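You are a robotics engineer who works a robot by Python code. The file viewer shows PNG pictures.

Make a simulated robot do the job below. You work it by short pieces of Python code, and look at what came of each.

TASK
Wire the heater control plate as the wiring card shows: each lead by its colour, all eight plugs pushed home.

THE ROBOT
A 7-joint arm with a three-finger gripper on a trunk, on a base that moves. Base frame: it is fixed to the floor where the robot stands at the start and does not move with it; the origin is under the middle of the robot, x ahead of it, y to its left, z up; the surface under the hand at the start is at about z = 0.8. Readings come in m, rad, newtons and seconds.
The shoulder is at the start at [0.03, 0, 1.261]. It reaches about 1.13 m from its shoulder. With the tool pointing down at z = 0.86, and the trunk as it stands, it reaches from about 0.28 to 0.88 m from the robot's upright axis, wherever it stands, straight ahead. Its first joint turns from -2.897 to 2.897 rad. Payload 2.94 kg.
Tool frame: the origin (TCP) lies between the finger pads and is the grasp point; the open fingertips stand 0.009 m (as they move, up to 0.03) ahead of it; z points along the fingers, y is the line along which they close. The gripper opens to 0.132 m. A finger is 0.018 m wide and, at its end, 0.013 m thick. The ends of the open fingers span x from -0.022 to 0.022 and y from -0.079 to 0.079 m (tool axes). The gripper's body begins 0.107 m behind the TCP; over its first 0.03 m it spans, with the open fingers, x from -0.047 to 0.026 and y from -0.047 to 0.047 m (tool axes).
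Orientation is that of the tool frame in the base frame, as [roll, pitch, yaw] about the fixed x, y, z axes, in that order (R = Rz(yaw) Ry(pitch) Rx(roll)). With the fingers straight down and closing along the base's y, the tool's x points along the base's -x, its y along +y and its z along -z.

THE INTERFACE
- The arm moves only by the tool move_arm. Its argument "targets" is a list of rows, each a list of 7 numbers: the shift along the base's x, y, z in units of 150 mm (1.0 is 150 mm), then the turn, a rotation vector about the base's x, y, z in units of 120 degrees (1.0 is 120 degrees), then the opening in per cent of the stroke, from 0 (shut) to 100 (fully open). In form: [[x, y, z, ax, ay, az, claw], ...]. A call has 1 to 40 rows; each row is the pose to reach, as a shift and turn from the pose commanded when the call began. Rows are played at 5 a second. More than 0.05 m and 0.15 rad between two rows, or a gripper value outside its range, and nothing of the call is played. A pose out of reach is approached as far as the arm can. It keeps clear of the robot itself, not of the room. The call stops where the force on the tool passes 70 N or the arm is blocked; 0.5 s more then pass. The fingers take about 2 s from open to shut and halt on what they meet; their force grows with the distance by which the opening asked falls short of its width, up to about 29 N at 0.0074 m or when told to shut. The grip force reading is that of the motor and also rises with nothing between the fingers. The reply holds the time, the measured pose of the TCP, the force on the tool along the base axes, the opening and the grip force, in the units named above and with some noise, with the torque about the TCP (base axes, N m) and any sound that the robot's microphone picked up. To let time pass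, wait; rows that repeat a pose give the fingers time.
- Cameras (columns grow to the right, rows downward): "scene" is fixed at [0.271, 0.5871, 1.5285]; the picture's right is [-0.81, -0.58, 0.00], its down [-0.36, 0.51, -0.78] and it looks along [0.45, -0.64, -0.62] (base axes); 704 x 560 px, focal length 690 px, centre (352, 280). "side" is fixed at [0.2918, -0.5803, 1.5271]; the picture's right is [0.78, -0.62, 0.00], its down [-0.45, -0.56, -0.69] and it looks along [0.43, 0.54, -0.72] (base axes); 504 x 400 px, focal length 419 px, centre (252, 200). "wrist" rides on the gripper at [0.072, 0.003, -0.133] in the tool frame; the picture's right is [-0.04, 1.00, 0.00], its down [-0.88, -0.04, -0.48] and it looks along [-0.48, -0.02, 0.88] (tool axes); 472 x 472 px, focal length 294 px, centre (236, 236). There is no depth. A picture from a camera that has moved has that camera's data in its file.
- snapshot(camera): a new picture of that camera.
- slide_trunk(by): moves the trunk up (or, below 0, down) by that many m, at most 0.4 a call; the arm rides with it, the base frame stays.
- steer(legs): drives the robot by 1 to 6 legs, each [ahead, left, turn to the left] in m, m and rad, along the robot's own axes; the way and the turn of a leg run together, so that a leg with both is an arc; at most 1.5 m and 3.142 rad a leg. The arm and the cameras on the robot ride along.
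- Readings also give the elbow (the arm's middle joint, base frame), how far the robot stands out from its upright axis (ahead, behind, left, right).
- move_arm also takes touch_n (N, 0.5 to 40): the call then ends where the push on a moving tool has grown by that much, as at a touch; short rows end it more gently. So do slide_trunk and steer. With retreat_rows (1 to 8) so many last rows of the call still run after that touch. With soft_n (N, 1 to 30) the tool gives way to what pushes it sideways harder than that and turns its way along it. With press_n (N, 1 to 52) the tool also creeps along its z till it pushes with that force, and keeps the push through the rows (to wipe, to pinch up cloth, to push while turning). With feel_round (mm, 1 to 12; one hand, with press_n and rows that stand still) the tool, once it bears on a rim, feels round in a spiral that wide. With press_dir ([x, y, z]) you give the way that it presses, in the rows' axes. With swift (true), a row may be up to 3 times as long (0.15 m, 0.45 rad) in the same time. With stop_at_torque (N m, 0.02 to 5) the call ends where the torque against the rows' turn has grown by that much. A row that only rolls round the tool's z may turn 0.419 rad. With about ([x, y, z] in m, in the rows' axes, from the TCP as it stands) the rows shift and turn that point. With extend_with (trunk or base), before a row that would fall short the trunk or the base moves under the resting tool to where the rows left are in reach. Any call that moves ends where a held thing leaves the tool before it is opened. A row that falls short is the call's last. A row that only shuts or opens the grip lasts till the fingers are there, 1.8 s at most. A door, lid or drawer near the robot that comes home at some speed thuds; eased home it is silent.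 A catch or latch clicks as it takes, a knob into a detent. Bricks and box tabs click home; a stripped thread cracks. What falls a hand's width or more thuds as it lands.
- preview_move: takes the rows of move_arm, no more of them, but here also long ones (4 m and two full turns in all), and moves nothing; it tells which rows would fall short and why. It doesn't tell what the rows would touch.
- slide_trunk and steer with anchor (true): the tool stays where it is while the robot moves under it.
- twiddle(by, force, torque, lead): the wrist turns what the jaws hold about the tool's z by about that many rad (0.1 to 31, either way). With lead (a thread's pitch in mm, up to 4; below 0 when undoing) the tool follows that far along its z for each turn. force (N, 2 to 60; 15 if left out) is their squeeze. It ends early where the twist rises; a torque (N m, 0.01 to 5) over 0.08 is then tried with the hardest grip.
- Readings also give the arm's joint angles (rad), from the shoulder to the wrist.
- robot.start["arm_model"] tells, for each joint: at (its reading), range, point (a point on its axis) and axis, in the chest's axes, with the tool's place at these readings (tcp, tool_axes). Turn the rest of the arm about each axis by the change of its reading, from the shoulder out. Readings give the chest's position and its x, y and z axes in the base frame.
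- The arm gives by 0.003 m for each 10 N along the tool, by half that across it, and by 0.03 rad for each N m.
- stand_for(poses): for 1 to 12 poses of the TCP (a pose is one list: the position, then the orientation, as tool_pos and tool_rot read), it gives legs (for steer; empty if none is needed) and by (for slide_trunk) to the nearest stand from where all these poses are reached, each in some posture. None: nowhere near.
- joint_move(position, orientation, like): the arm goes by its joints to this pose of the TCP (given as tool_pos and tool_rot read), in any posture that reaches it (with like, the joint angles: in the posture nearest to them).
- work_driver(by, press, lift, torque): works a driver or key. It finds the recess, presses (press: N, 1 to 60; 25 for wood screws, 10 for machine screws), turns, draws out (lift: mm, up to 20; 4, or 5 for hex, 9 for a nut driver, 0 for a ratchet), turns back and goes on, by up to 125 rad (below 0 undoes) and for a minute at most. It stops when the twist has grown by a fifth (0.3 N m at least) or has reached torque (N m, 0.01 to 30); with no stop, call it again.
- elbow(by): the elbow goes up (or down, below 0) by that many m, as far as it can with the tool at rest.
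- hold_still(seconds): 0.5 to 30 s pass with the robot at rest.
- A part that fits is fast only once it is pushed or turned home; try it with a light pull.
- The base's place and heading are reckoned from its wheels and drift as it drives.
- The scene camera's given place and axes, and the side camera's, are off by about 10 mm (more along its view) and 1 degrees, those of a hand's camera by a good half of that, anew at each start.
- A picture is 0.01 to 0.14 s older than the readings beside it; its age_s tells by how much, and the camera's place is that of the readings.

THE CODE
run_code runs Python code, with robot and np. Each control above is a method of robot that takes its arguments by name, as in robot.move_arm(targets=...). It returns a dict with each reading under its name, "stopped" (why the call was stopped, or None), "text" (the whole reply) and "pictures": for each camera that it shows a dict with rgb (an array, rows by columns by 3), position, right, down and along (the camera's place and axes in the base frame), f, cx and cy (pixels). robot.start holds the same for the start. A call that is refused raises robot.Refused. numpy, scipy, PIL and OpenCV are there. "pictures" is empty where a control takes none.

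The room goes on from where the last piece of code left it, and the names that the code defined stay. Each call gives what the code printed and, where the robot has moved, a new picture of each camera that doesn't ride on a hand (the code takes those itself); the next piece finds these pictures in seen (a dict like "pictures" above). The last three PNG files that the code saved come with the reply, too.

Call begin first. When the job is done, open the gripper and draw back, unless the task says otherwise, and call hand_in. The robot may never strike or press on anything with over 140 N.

Request:
begin()

```text
The code runs in /workdir/runs/start0.
time_s: 0.0
tool_pos: [0.4812, -0.1214, 1.1206]
tool_rot: [-3.141, -0.001, 3.142]
ft_force: [0.1, 0.9, -0.3]
wrist_torque: [-0.01, 0.03, 0.01]
opening: 0.132
grasp_force: 0.0
joint angles: [0.265, 0.044, 0.436, 1.908, 0.002, 0.75, -0.265]
elbow: [0.1731, -0.0393, 1.6629]
trunk travel left (down, up): [-0.325, 0.215]
robot x, y, heading: [-0.0015, 0.0012, -0.001]
stands out: [0.543, 0.27, 0.272, 0.27]
chest position: [0.0045, -0.0, 1.2602]
chest axes: [[1.0, 0.0, -0.0036], [0.0, 1.0, -0.0001], [0.0036, 0.0001, 1.0]]
at 0 s; pictures: scene, side
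```

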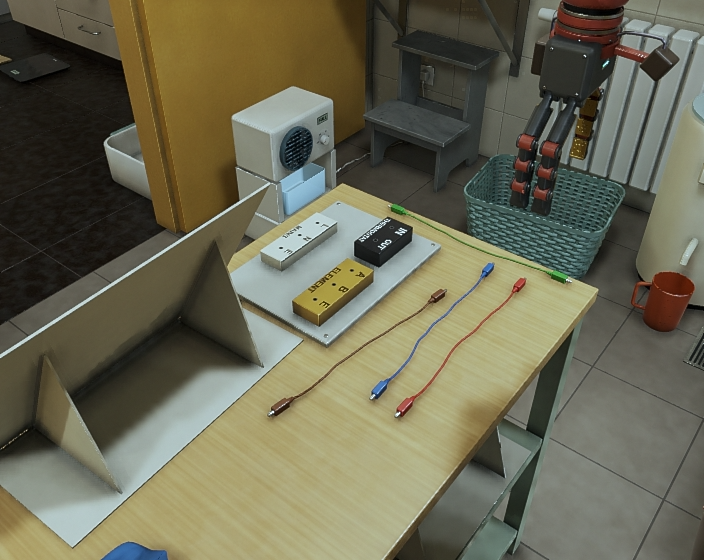

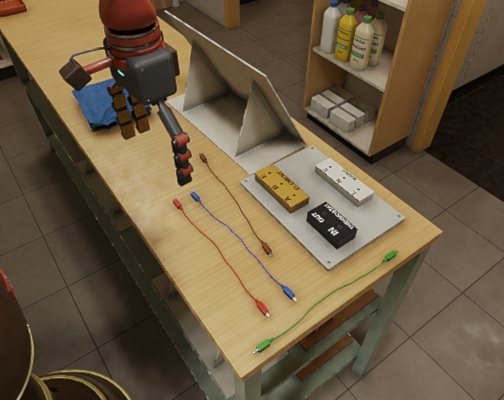

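```python
import numpy as np, cv2
from PIL import Image
print({k:(v if k!='pictures' else list(v.keys())) for k,v in robot.start.items()})
r=robot.snapshot(camera='wrist')
print(r.keys())
p=r['pictures']['wrist']
print({k:v for k,v in p.items() if k!='rgb'})
Image.fromarray(p['rgb']).resize((944,944),Image.LANCZOS).save('w.png')
s=robot.start['pictures']['scene']
Image.fromarray(s['rgb']).resize((1408,1120),Image.LANCZOS).save('s.png')
s=robot.start['pictures']['side']
Image.fromarray(s['rgb']).resize((1512,1200),Image.LANCZOS).save('s2.png')
```

```text
{'stopped': None, 'text': 'time_s: 0.0\ntool_pos: [0.4812, -0.1214, 1.1206]\ntool_rot: [-3.141, -0.001, 3.142]\nft_force: [0.1, 0.9, -0.3]\nwrist_torque: [-0.01, 0.03, 0.01]\nopening: 0.132\ngrasp_force: 0.0\njoint angles: [0.265, 0.044, 0.436, 1.908, 0.002, 0.75, -0.265]\nelbow: [0.1731, -0.0393, 1.6629]\ntrunk travel left (down, up): [-0.325, 0.215]\nrobot x, y, heading: [-0.0015, 0.0012, -0.001]\nstands out: [0.543, 0.27, 0.272, 0.27]\nchest position: [0.0045, -0.0, 1.2602]\nchest axes: [[1.0, 0.0, -0.0036], [0.0, 1.0, -0.0001], [0.0036, 0.0001, 1.0]]', 'time_s': 0.0, 'tool_pos': [0.4812, -0.1214, 1.1206], 'tool_rot': [-3.141, -0.001, 3.142], 'ft_force': [0.1, 0.9, -0.3], 'wrist_torque': [-0.01, 0.03, 0.01], 'opening': 0.132, 'grasp_force': 0.0, 'joint angles': [0.265, 0.044, 0.436, 1.908, 0.002, 0.75, -0.265], 'elbow': [0.1731, -0.0393, 1.6629], 'trunk travel left (down, up)': [-0.325, 0.215], 'robot x, y, heading': [-0.0015, 0.0012, -0.001], 'stands out': [0.543, 0.27, 0.272, 0.27], 'chest position': [0.0045, -0.0, 1.2602], 'chest axes': [[1.0, 0.0, -0.0036], [0.0, 1.0, -0.0001], [0.0036, 0.0001, 1.0]], 'pictures': ['scene', 'wrist', 'side'], 'arm_model': {'at': [0.26494, 0.04398, 0.43686, 1.90782, 0.00087, 0.75049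, -0.26564], 'range': [[-2.86234, 2.86234], [-1.46608, 2.05949], [-0.45379, 1.65806], [0.03491, 2.56563], [-2.86234, 2.86234], [-2.00713, 2.00713], [-3.00197, 3.00197]], 'point': [[0.0261, -0.0001, -0.1768], [0.0255, -0.0001, 0.0012], [0.0342, -0.0027, 0.2246], [0.1689, -0.0395, 0.4041], [0.2856, -0.0711, 0.3365], [0.4716, -0.1213, 0.1324], [0.472, -0.1213, 0.0624]], 'axis': [[0.0036, 0.0001, -1.0], [0.2619, 0.9651, 0.001], [0.2619, 0.9651, 0.001], [0.2619, 0.9651, 0.001], [0.6625, -0.179, -0.7273], [0.2625, 0.9649, 0.0017], [0.0062, 0.0001, -1.0]], 'slides': [False, False, False, False, False, False, False], 'tcp': [0.4732, -0.1213, -0.1356], 'tool_axes': [[-1.0, -0.0001, -0.0062], [-0.0001, 1.0, 0.0001], [0.0062, 0.0001, -1.0]]}}
dict_keys(['stopped', 'text', 'taken', 'pictures'])
{'position': array([ 0.4085, -0.1176,  1.253 ]), 'right': array([4.250e-02, 9.991e-01, 6.000e-04]), 'down': array([ 0.8796, -0.0377,  0.4743]), 'along': array([ 0.474 , -0.0196, -0.8804]), 'f': 294.4, 'cx': 236.0, 'cy': 236.0, 'age_s': 0.029}
at 0 s; pictures: w.png, s.png, s2.png
```

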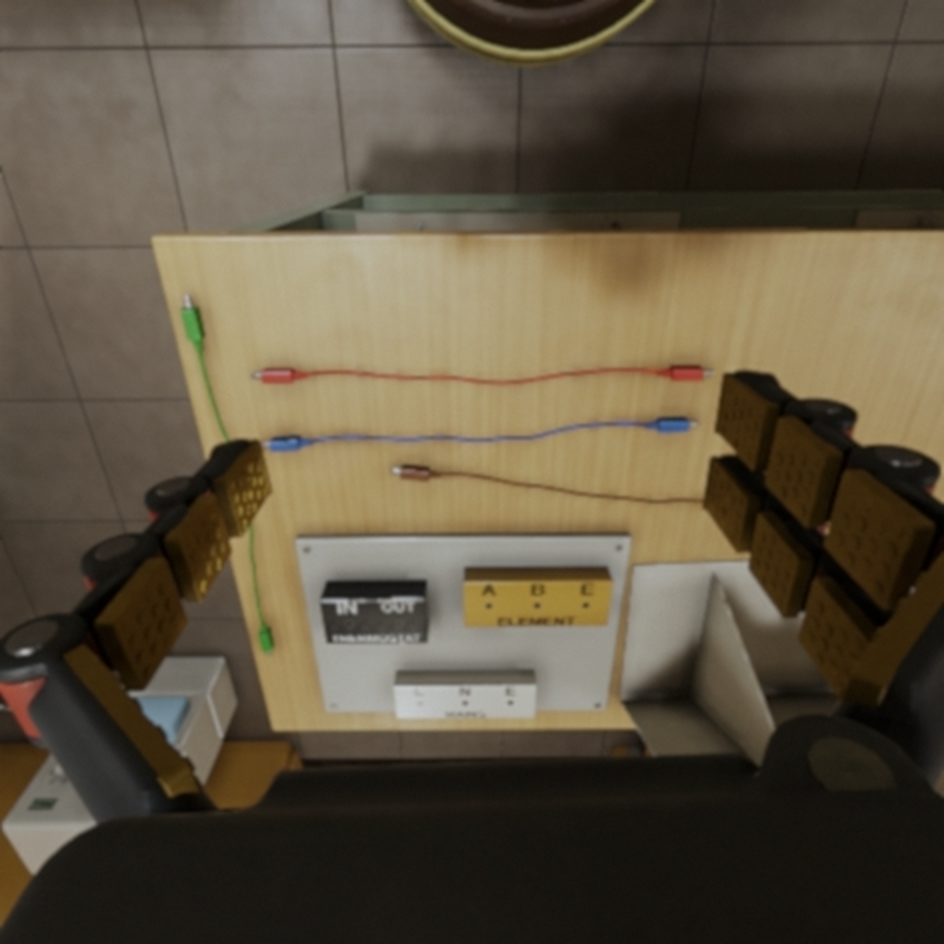

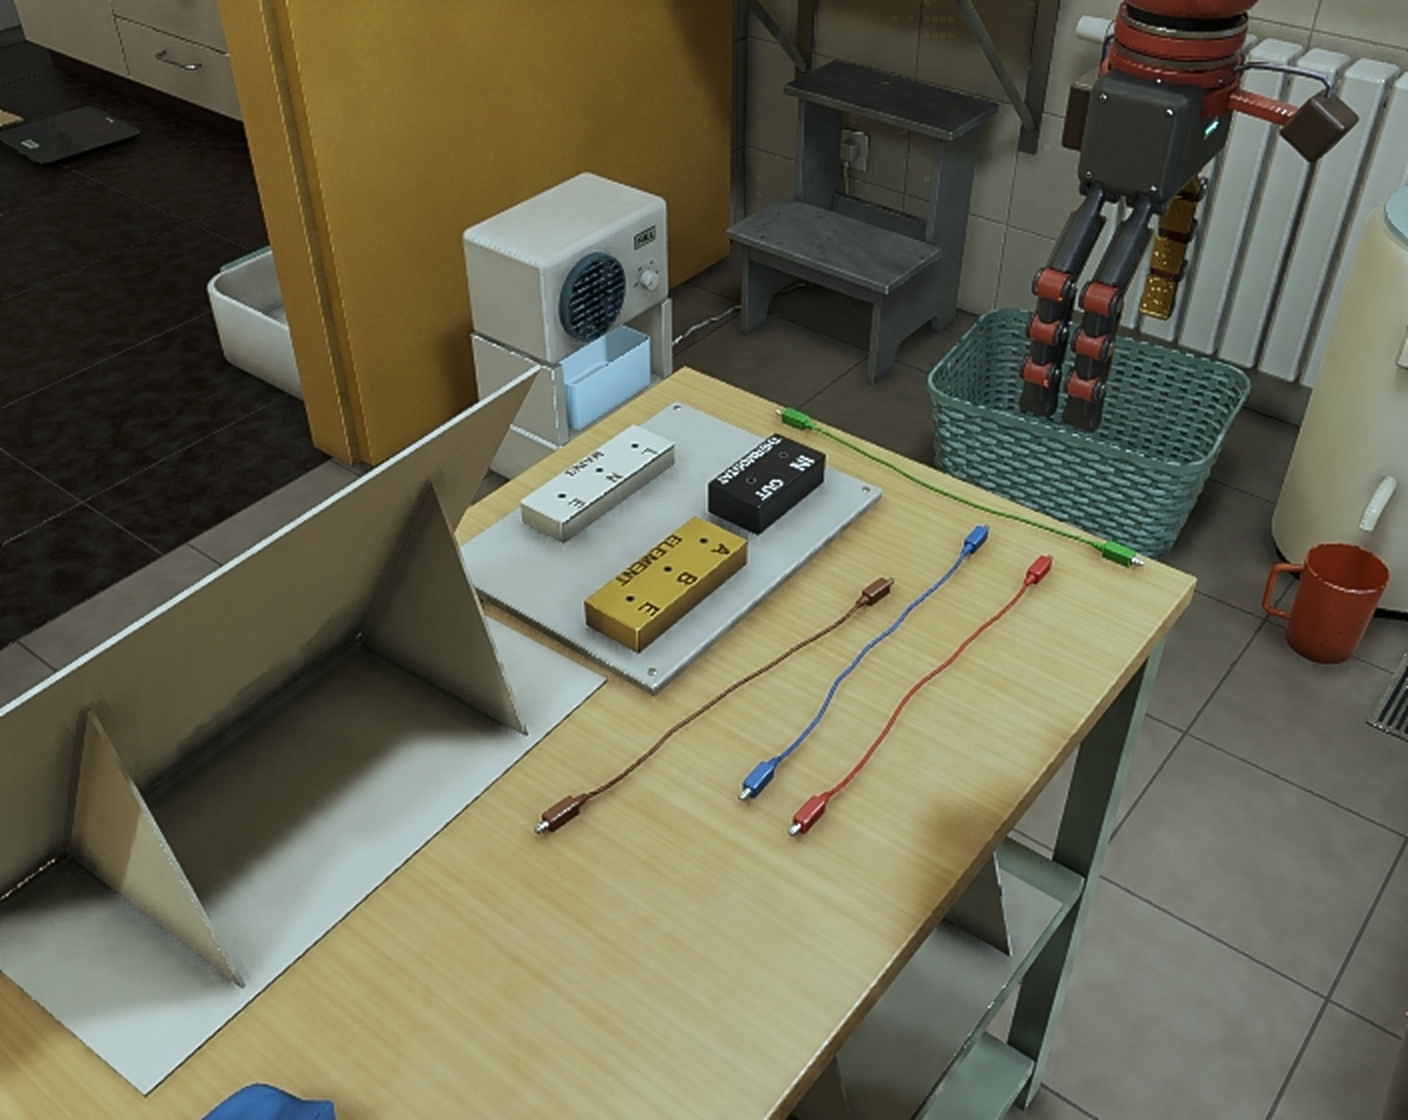

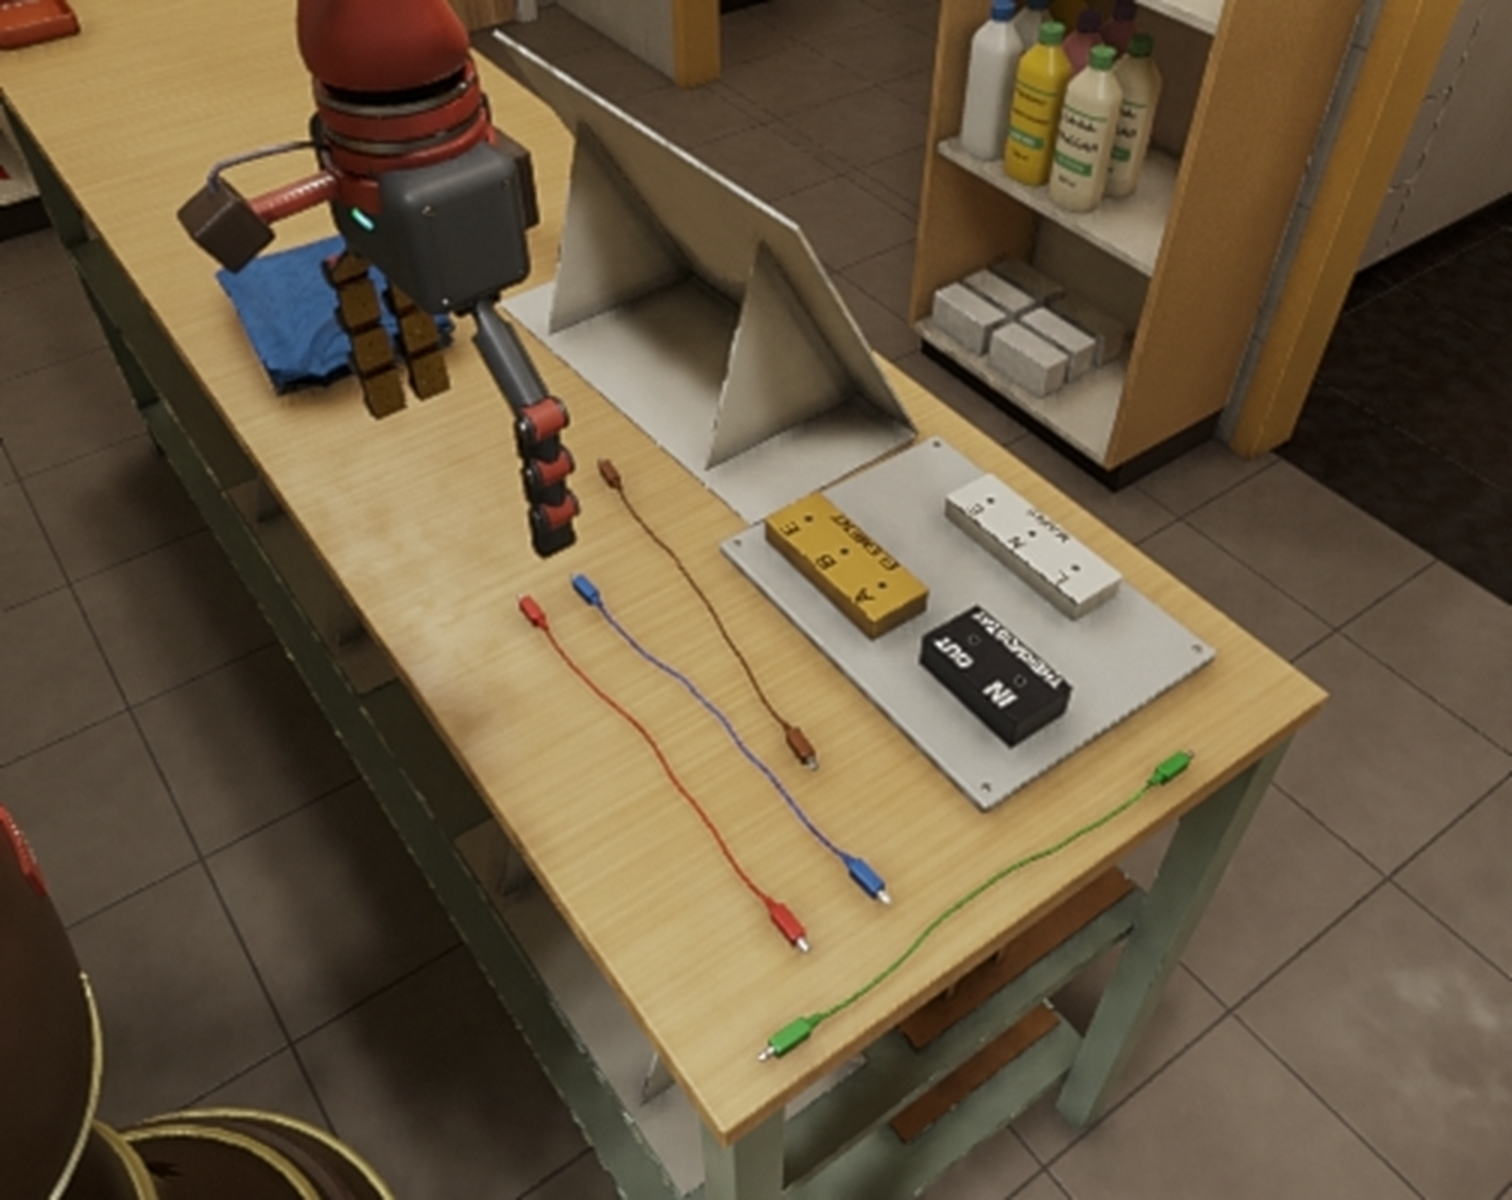

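```python
from scipy.spatial.transform import Rotation as Rot
def ray(p,u,v):
    d=np.array(p['along'])+np.array(p['right'])*(u-p['cx'])/p['f']+np.array(p['down'])*(v-p['cy'])/p['f']
    return np.array(p['position']),d/np.linalg.norm(d)
def onz(p,u,v,z):
    o,d=ray(p,u,v); return o+d*(z-o[2])/d[2]
def proj(p,X):
    d=np.array(X)-np.array(p['position']); z=d@np.array(p['along'])
    return np.array([p['cx']+p['f']*(d@np.array(p['right']))/z,p['cy']+p['f']*(d@np.array(p['down']))/z])
def tri(obs):
    A=np.zeros((3,3));b=np.zeros(3)
    for p,u,v in obs:
        o,d=ray(p,u,v);M=np.eye(3)-np.outer(d,d);A+=M;b+=M@o
    X=np.linalg.solve(A,b)
    return X,[np.round(proj(p,X)-[u,v],1) for p,u,v in obs]
np.set_printoptions(precision=4,suppress=True,linewidth=160)
S0=robot.start['pictures']['scene'];D0=robot.start['pictures']['side'];W0=p
pts={'tblcorner near':((1196,577),(727,1140),(152,237)),'tbl far':((686,367),(1327,693),(273,730)),
'card top R':((540,367),(797,228),None),'L':((635,446),(1075,568),(420,703)),'N':((599,470),(1032,534),(465,703)),'E':((562,496),(990,501),(510,703)),
'A':((703,541),(882,586),(488,605)),'B':((668,569),(845,552),(537,605)),'E2':((629,599),(809,519),(585,605)),
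'IN':((784,455),(1020,681),None),'OUT':((750,480),(973,639),None),'redR':((1040,570),(788,922),(277,376)),'redL':((810,812),(531,610),(686,373)),
'standcorner':((607,681),None,(633,566))}
for k,(a,b,c) in pts.items():
    obs=[]
    if a:obs.append((S0,a[0]/2,a[1]/2))
    if b:obs.append((D0,b[0]/3,b[1]/3))
    if c:obs.append((W0,c[0]/2,c[1]/2))
    print(k,*tri(obs))
print(onz(D0,495/3,33/3,1.03), onz(S0,147/2,1093/2,0.8))
```

```text
tblcorner near [ 0.45   -0.354   0.8082] [array([-0.7,  3.8]), array([-0.5, -2.6]), array([-6.1,  0.3])]
tbl far [ 0.984  -0.3763  0.8097] [array([-1. ,  3.7]), array([-2.8,  1.6]), array([-3.7,  5.7])]
card top R [0.8058 0.0223 1.0747] [array([-1.3, -1.9]), array([-0.7,  1.2])]
L [ 0.9042 -0.195   0.8465] [array([-0.1,  3.5]), array([-2.3,  2.1]), array([-2. ,  6.4])]
N [ 0.9067 -0.1486  0.8464] [array([0.2, 3.5]), array([-2.1,  2.1]), array([-1.5,  6.5])]
E [ 0.9082 -0.1019  0.8467] [array([0.4, 3.1]), array([-2. ,  2.4]), array([-0.8,  6.5])]
A [ 0.7746 -0.1195  0.8492] [array([1.1, 2.8]), array([-1.8,  2. ]), array([-0.5,  6.2])]
B [ 0.7764 -0.075   0.8494] [array([1.1, 2.6]), array([-1.8,  2.1]), array([-0.3,  6.2])]
E2 [ 0.779  -0.0301  0.849 ] [array([1.5, 2.4]), array([-1.4,  2.5]), array([0.7, 6.3])]
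IN [ 0.7867 -0.2524  0.8593] [array([-0.2, -0.1]), array([-0.1,  0.1])]
OUT [ 0.7893 -0.2044  0.8595] [array([-0.1, -0.1]), array([-0.1,  0. ])]
redR [ 0.5545 -0.2774  0.8211] [array([-0.5,  1.7]), array([-1.6, -0.2]), array([-2.5,  2.2])]
redL [0.5679 0.0446 0.8228] [array([2.3, 0.2]), array([-0.1,  2.1]), array([3. , 3.8])]
standcorner [0.761  0.0195 0.8101] [array([2.5, 3.3]), array([0. , 3.4])]
[0.8673 0.5499 1.03  ] [0.7767 0.4257 0.8   ]
at 0 s; pictures: none, as the robot has not moved
```

```python
last=robot.start
def Rof(r): return Rot.from_euler('xyz',r['tool_rot']).as_matrix()
def show(r,keys=('time_s','stopped','tool_pos','tool_rot','ft_force','wrist_torque','opening','grasp_force','joint angles')):
    print(' | '.join(f"{k}={r.get(k)}" for k in keys))
    extra=[l for l in r['text'].split('\n') if not any(l.startswith(s) for s in ('time_s','tool_pos','tool_rot','ft_force:','wrist_torque','opening','grasp_force','joint angles','elbow','trunk travel','robot x','stands out','chest'))]
    if extra: print('  >>',extra)
claw=100.
def rows_to(P,R,cl=None,step=0.03,astep=0.12,P0=None,R0=None,hold=0):
    P0=np.array(last['tool_pos']) if P0 is None else P0
    R0=Rof(last) if R0 is None else R0
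    d=np.array(P)-P0; rv=Rot.from_matrix(R@R0.T).as_rotvec()
    n=int(max(1,np.ceil(np.linalg.norm(d)/step),np.ceil(np.linalg.norm(rv)/astep)))
    c=claw if cl is None else cl
    rows=[list(d*(i/n)/0.15)+list(rv*(i/n)/(2*np.pi/3))+[c] for i in range(1,n+1)]
    return [[float(x) for x in r] for r in rows+[rows[-1]]*hold]
def goto(P,R=None,cl=None,step=0.03,astep=0.12,hold=0,quiet=False,**kw):
    global last,claw
    R=Rof(last) if R is None else R
    rows=rows_to(P,R,cl,step,astep,hold=hold)
    assert len(rows)<=40,len(rows)
    if cl is not None: claw=cl
    last=robot.move_arm(targets=rows,**kw)
    if not quiet or last['stopped']: show(last)
    return last
RD=np.diag([-1.,1,-1])
def Rz(a): return Rot.from_euler('z',a,degrees=True).as_matrix()
def Ry(a): return Rot.from_euler('y',a,degrees=True).as_matrix()
def Rx(a): return Rot.from_euler('x',a,degrees=True).as_matrix()
shots={}
def snap(name,cam='wrist',scale=2,save=True):
    p=robot.snapshot(camera=cam)['pictures'][cam]
    p['tp']=np.array(last['tool_pos']);p['tR']=Rof(last);p['cam']=cam
    shots[name]=p
    if save:
        im=Image.fromarray(p['rgb']);im.resize((im.width*scale,im.height*scale),Image.BICUBIC).save(name+'.png')
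    return p
goto([0.50,-0.12,1.22],RD)
last=robot.steer(legs=[[0.10,0,0]]);print(last['text'])
```

```text
time_s=2.1 | stopped=None | tool_pos=[0.4985, -0.1204, 1.2222] | tool_rot=[-3.141, -0.001, 3.142] | ft_force=[0.1, -1.6, -0.1] | wrist_torque=[0.05, -0.06, 0.0] | opening=0.132 | grasp_force=0.1 | joint angles=[0.255, 0.0, 0.328, 1.82, 0.0, 0.99, -0.255]
  >> ["joints allow a turn about the tool's z of: [3.142, -2.618]"]
time_s: 4.0
tool_pos: [0.6001, -0.1186, 1.2192]
tool_rot: [3.142, -0.003, -3.137]
ft_force: [0.2, -0.3, -0.4]
wrist_torque: [-0.03, 0.0, -0.02]
opening: 0.132
grasp_force: 0.1
joint angles: [0.253, 0.002, 0.328, 1.82, 0.0, 0.991, -0.253]
elbow: [0.2366, -0.0258, 1.6846]
trunk travel left (down, up): [-0.325, 0.215]
robot x, y, heading: [0.0985, -0.0006, 0.001]
stands out: [0.56, 0.283, 0.272, 0.27]
chest position: [0.1045, 0.0017, 1.261]
chest axes: [[1.0, 0.0027, -0.0042], [-0.0027, 1.0, -0.0001], [0.0042, 0.0001, 1.0]]
at 4 s; pictures: scene, side
```

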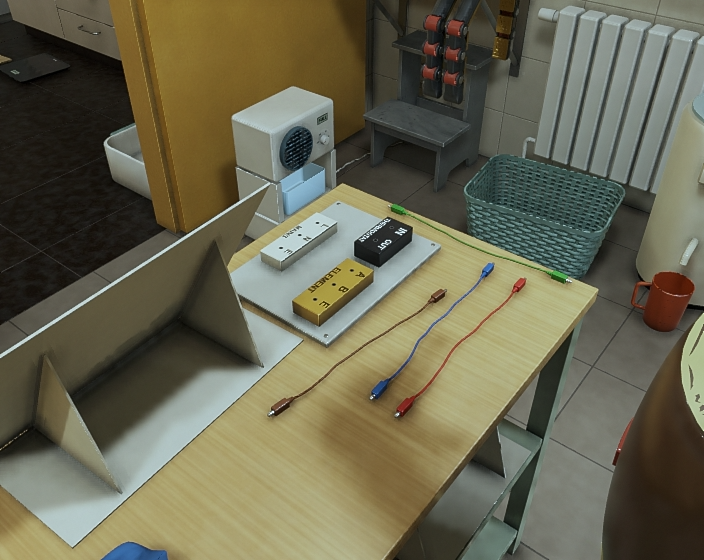

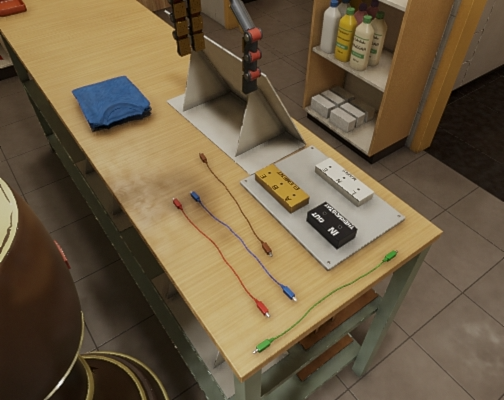

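```python
last=robot.slide_trunk(by=0.12);show(last)
goto([0.70,0.18,1.30],RD)
goto([0.70,0.18,1.30],Rz(90)@RD)
goto([0.70,0.18,1.30],Rz(175)@RD)
Rt=Ry(-10)@Rz(175)@RD
print(Rt)
print(robot.preview_move(targets=rows_to([0.98,0.2,1.19],Rt))['text'])
```

```text
time_s=6.0 | stopped=None | tool_pos=[0.5992, -0.1186, 1.3416] | tool_rot=[3.142, -0.003, -3.137] | ft_force=[0.2, -0.4, -0.8] | wrist_torque=[0.0, -0.01, -0.01] | opening=0.132 | grasp_force=0.1 | joint angles=[0.253, 0.003, 0.325, 1.824, 0.0, 0.988, -0.253]
time_s=9.2 | stopped=None | tool_pos=[0.7006, 0.1819, 1.2997] | tool_rot=[-3.14, -0.003, -3.137] | ft_force=[-0.8, 0.2, -0.1] | wrist_torque=[0.03, -0.01, 0.0] | opening=0.132 | grasp_force=0.0 | joint angles=[-0.304, 0.283, 0.312, 1.543, 0.0, 1.002, 0.302]
  >> ["joints allow a turn about the tool's z of: [2.618, -3.316]"]
time_s=13.1 | stopped=None | tool_pos=[0.6984, 0.1794, 1.2991] | tool_rot=[3.141, 0.008, -1.577] | ft_force=[-0.7, 0.2, -0.4] | wrist_torque=[0.0, -0.02, 0.01] | opening=0.132 | grasp_force=0.1 | joint angles=[-0.295, 0.269, 0.325, 1.545, 0.012, 0.997, -1.272]
  >> ["joints allow a turn about the tool's z of: [4.189, -1.745]"]
time_s=16.2 | stopped=None | tool_pos=[0.7009, 0.1815, 1.3018] | tool_rot=[3.14, 0.0, -0.084] | ft_force=[0.0, 0.0, -0.3] | wrist_torque=[-0.01, 0.04, 0.0] | opening=0.132 | grasp_force=0.1 | joint angles=[-0.3, 0.269, 0.33, 1.534, -0.003, 1.004, -2.756]
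  >> ["joints allow a turn about the tool's z of: [5.76, -0.175]"]
[[ 0.9811 -0.0858  0.1736]
 [-0.0872 -0.9962  0.    ]
 [ 0.173  -0.0151 -0.9848]]
every row is in reach
at 16 s; pictures: scene, side
```

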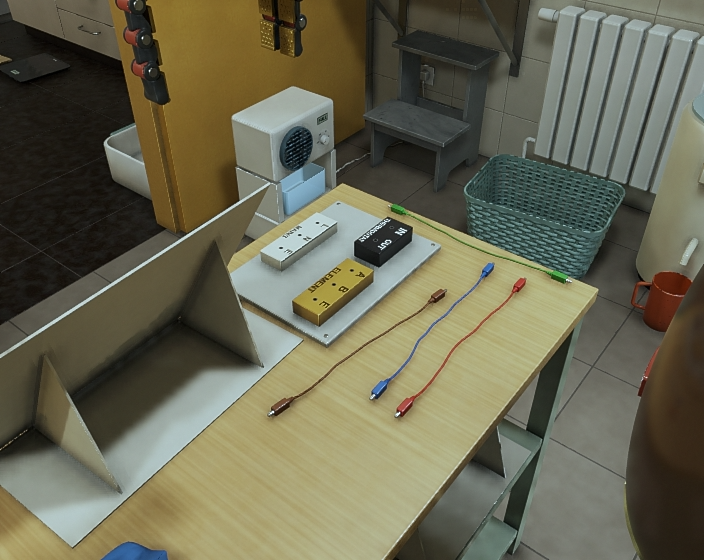

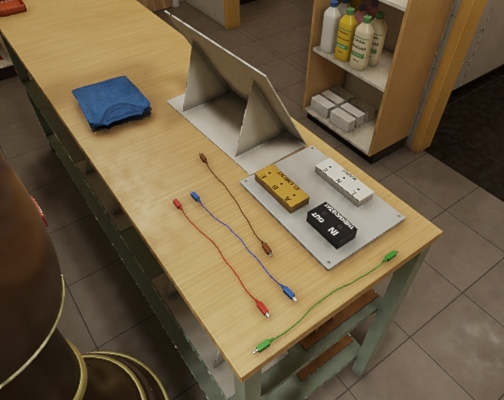

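```python
goto([0.98,0.2,1.2],Rt,hold=2)
p=snap('card')
Image.fromarray(p['rgb']).rotate(180).resize((1416,1416),Image.LANCZOS).save('card.png')
```

```text
time_s=19.0 | stopped=None | tool_pos=[0.9799, 0.1979, 1.2] | tool_rot=[-3.13, -0.175, -0.091] | ft_force=[-0.3, -0.4, -0.5] | wrist_torque=[0.03, 0.02, 0.01] | opening=0.132 | grasp_force=0.0 | joint angles=[-0.237, 1.023, 0.115, 0.731, -0.049, 1.094, -2.794]
  >> ['mean force: [0.38, -0.2, -0.16]', "joints allow a turn about the tool's z of: [5.76, -0.175]"]
at 19 s; pictures: scene, side, card.png
```

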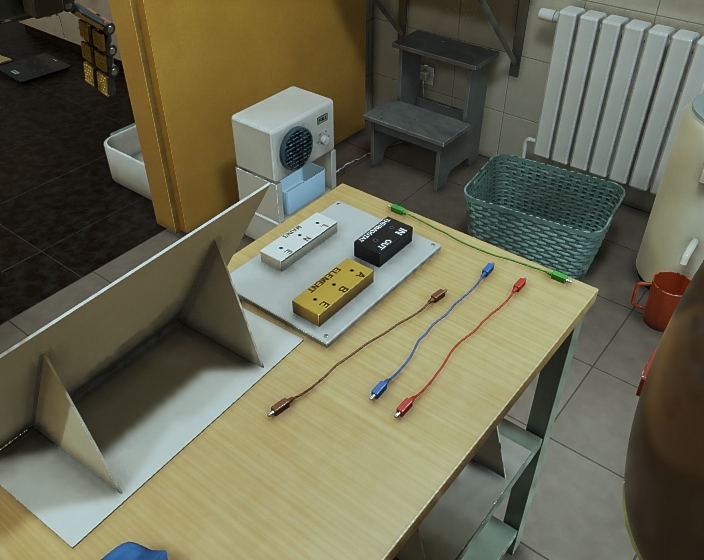

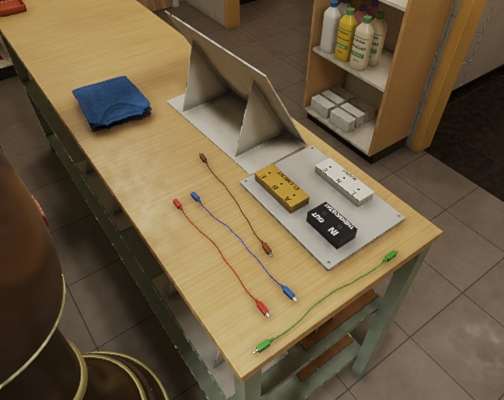

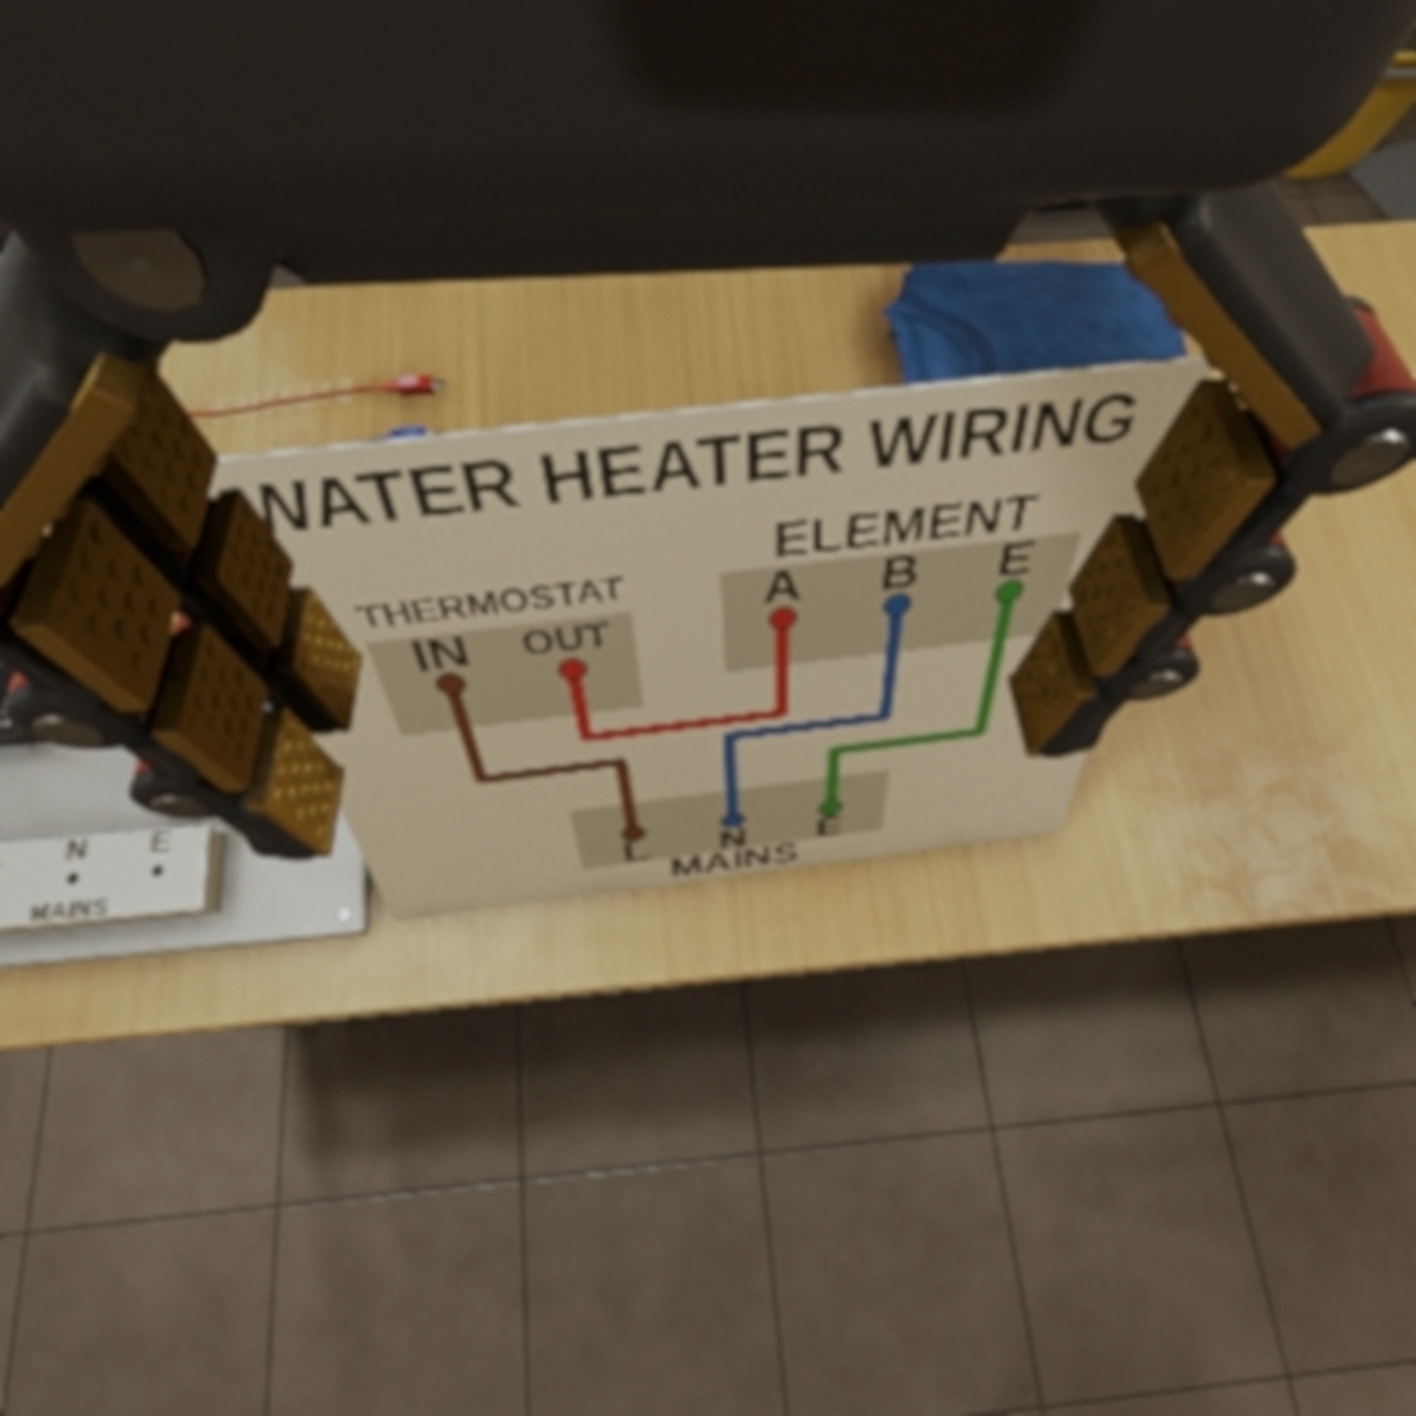

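```python
goto([0.84,-0.02,1.22],Rz(150)@RD,quiet=True)
goto([0.84,-0.17,1.20],Rz(135)@RD,quiet=True)
last=robot.slide_trunk(by=-0.12)
goto([0.85,-0.17,0.98],Rz(135)@RD,hold=3);snap('c1')
goto([0.84,-0.19,0.98],Rz(90)@RD,hold=3);snap('c2')
goto([0.82,-0.17,0.97],Rz(45)@RD,hold=3);snap('c3',save=False)
goto([0.81,-0.15,0.97],Rz(0)@RD,hold=3);snap('c4')
```

```text
time_s=27.9 | stopped=None | tool_pos=[0.8483, -0.1716, 0.9802] | tool_rot=[-3.138, 0.003, -0.789] | ft_force=[0.3, -0.4, 0.1] | wrist_torque=[0.01, -0.01, 0.01] | opening=0.132 | grasp_force=0.1 | joint angles=[0.239, 0.801, 0.344, 1.087, 0.005, 0.904, -2.594]
  >> ['mean force: [0.07, -0.16, -0.62]', "joints allow a turn about the tool's z of: [5.585, -0.349]"]
time_s=29.9 | stopped=None | tool_pos=[0.8408, -0.1896, 0.9789] | tool_rot=[3.136, 0.0, -1.571] | ft_force=[-0.9, -0.3, 0.1] | wrist_torque=[0.02, -0.02, -0.02] | opening=0.132 | grasp_force=0.1 | joint angles=[0.265, 0.796, 0.349, 1.093, 0.0, 0.904, -1.833]
  >> ['mean force: [-0.11, -0.46, 0.01]', "joints allow a turn about the tool's z of: [4.712, -1.047]"]
time_s=32.0 | stopped=None | tool_pos=[0.8198, -0.1697, 0.9709] | tool_rot=[3.14, -0.007, -2.353] | ft_force=[0.9, -0.3, 0.0] | wrist_torque=[-0.04, -0.04, 0.02] | opening=0.132 | grasp_force=0.0 | joint angles=[0.244, 0.737, 0.394, 1.169, -0.002, 0.84, -1.028]
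  >> ['mean force: [-0.21, 0.27, -0.03]', "joints allow a turn about the tool's z of: [4.014, -1.92]"]
time_s=34.1 | stopped=None | tool_pos=[0.811, -0.1501, 0.9706] | tool_rot=[-3.14, 0.002, 3.139] | ft_force=[0.4, -0.1, -1.3] | wrist_torque=[0.01, 0.0, 0.0] | opening=0.132 | grasp_force=0.0 | joint angles=[0.22, 0.693, 0.421, 1.216, 0.0, 0.801, -0.213]
  >> ['mean force: [0.24, 0.02, -0.03]', "joints allow a turn about the tool's z of: [3.142, -2.793]"]
at 34 s; pictures: scene, side, c1.png, c2.png, c4.png
```

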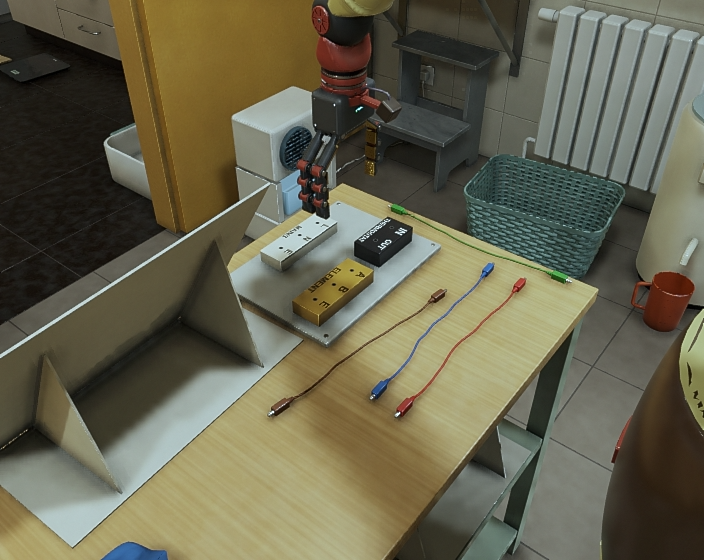

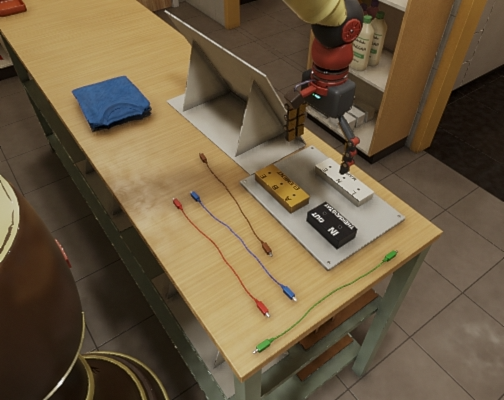

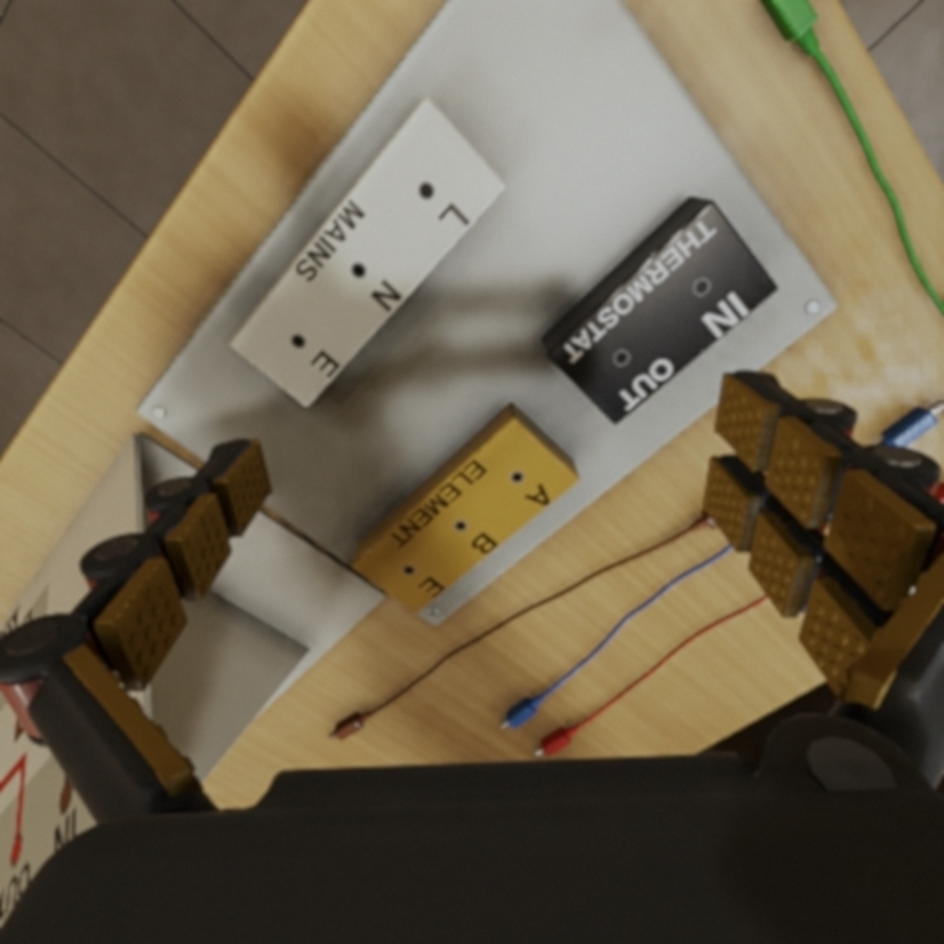

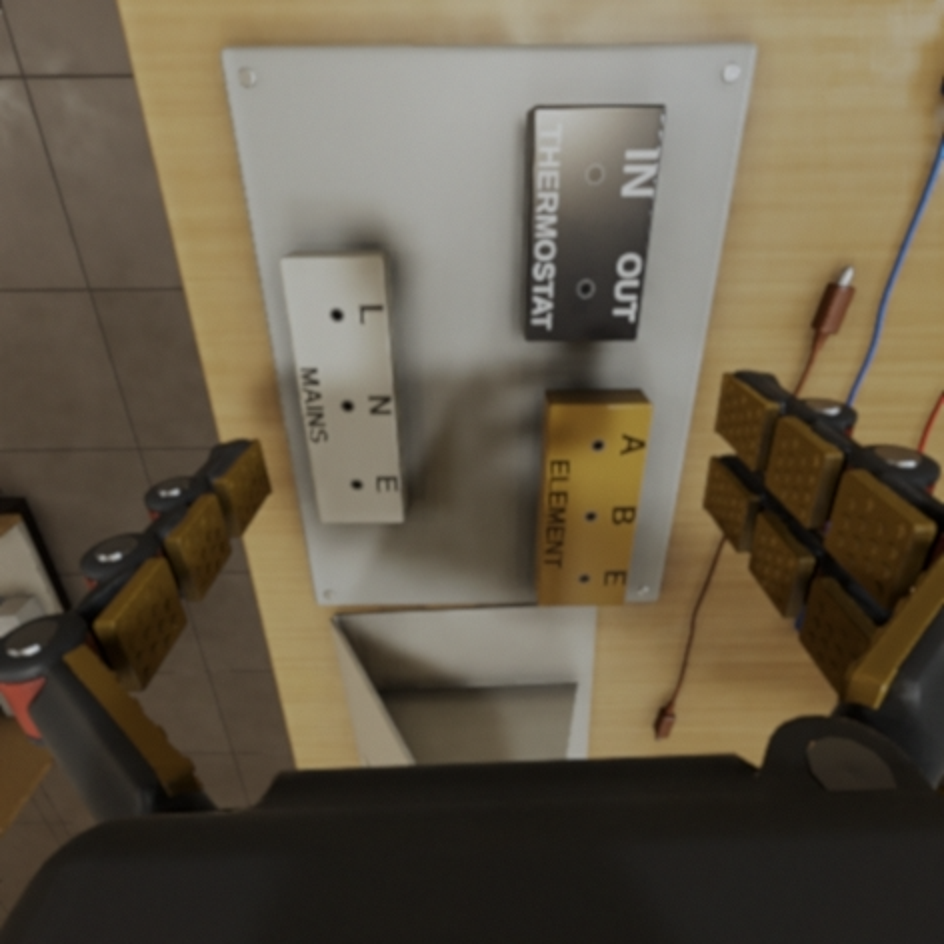

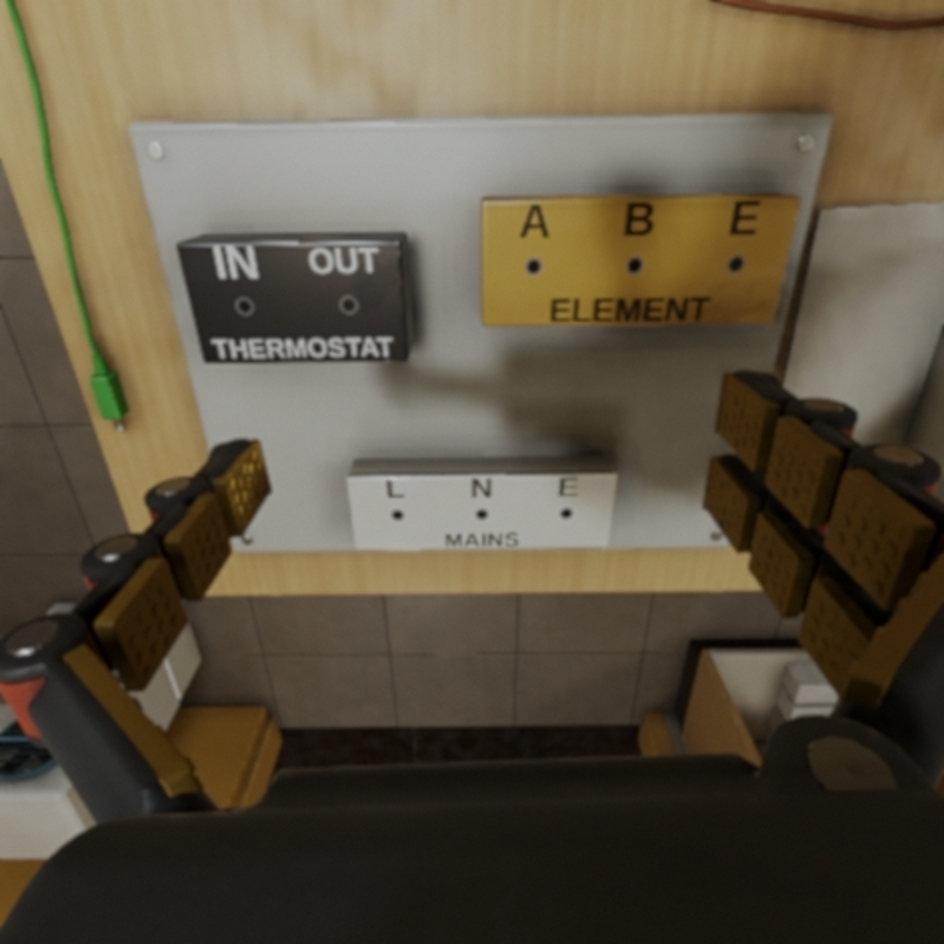

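```python
goto([0.83,-0.15,0.91],Rz(0)@RD,hold=3,quiet=True);snap('c5',save=False)
goto([0.82,-0.15,0.97],Rz(-45)@RD,hold=3,quiet=True);snap('c6',save=False)
goto([0.83,-0.14,0.96],Rz(-90)@RD,hold=3,quiet=True);snap('c7')
goto([0.80,-0.15,0.97],Rz(-90)@Ry(0)@RD,hold=0,quiet=True)
goto([0.78,-0.16,0.96],Ry(-30)@Rz(-90)@RD,hold=3);snap('c8')
goto([0.76,-0.15,1.0],Ry(-15)@RD,hold=3);snap('c9',save=False)
goto([0.84,-0.15,0.97],Ry(20)@RD,hold=3);snap('c10')
```

```text
time_s=42.8 | stopped=None | tool_pos=[0.7808, -0.1593, 0.9609] | tool_rot=[2.623, -0.001, 1.571] | ft_force=[-0.4, -1.0, 0.5] | wrist_torque=[0.02, -0.02, -0.01] | opening=0.132 | grasp_force=0.1 | joint angles=[0.305, 0.197, 1.045, 1.293, 0.983, 0.182, 0.333]
  >> ['mean force: [0.05, 0.1, 0.02]', "joints allow a turn about the tool's z of: [3.84, -3.84]"]
time_s=46.3 | stopped=None | tool_pos=[0.7604, -0.1501, 0.9982] | tool_rot=[3.133, 0.256, 3.142] | ft_force=[0.6, -0.4, 1.1] | wrist_torque=[0.01, 0.01, 0.01] | opening=0.132 | grasp_force=0.0 | joint angles=[0.271, 0.23, 0.881, 1.292, 0.162, 0.492, -0.403]
  >> ['mean force: [-0.08, -0.2, -0.01]', "joints allow a turn about the tool's z of: [3.316, -2.618]"]
time_s=48.6 | stopped=None | tool_pos=[0.8422, -0.1502, 0.9717] | tool_rot=[3.142, -0.344, -3.14] | ft_force=[0.1, 0.2, 0.5] | wrist_torque=[0.01, -0.01, 0.0] | opening=0.132 | grasp_force=0.0 | joint angles=[0.19, 1.028, 0.368, 0.63, -0.065, 1.449, -0.171]
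  >> ['mean force: [0.17, -0.12, 0.21]', "joints allow a turn about the tool's z of: [3.142, -2.793]"]
at 49 s; pictures: scene, side, c7.png, c8.png, c10.png
```

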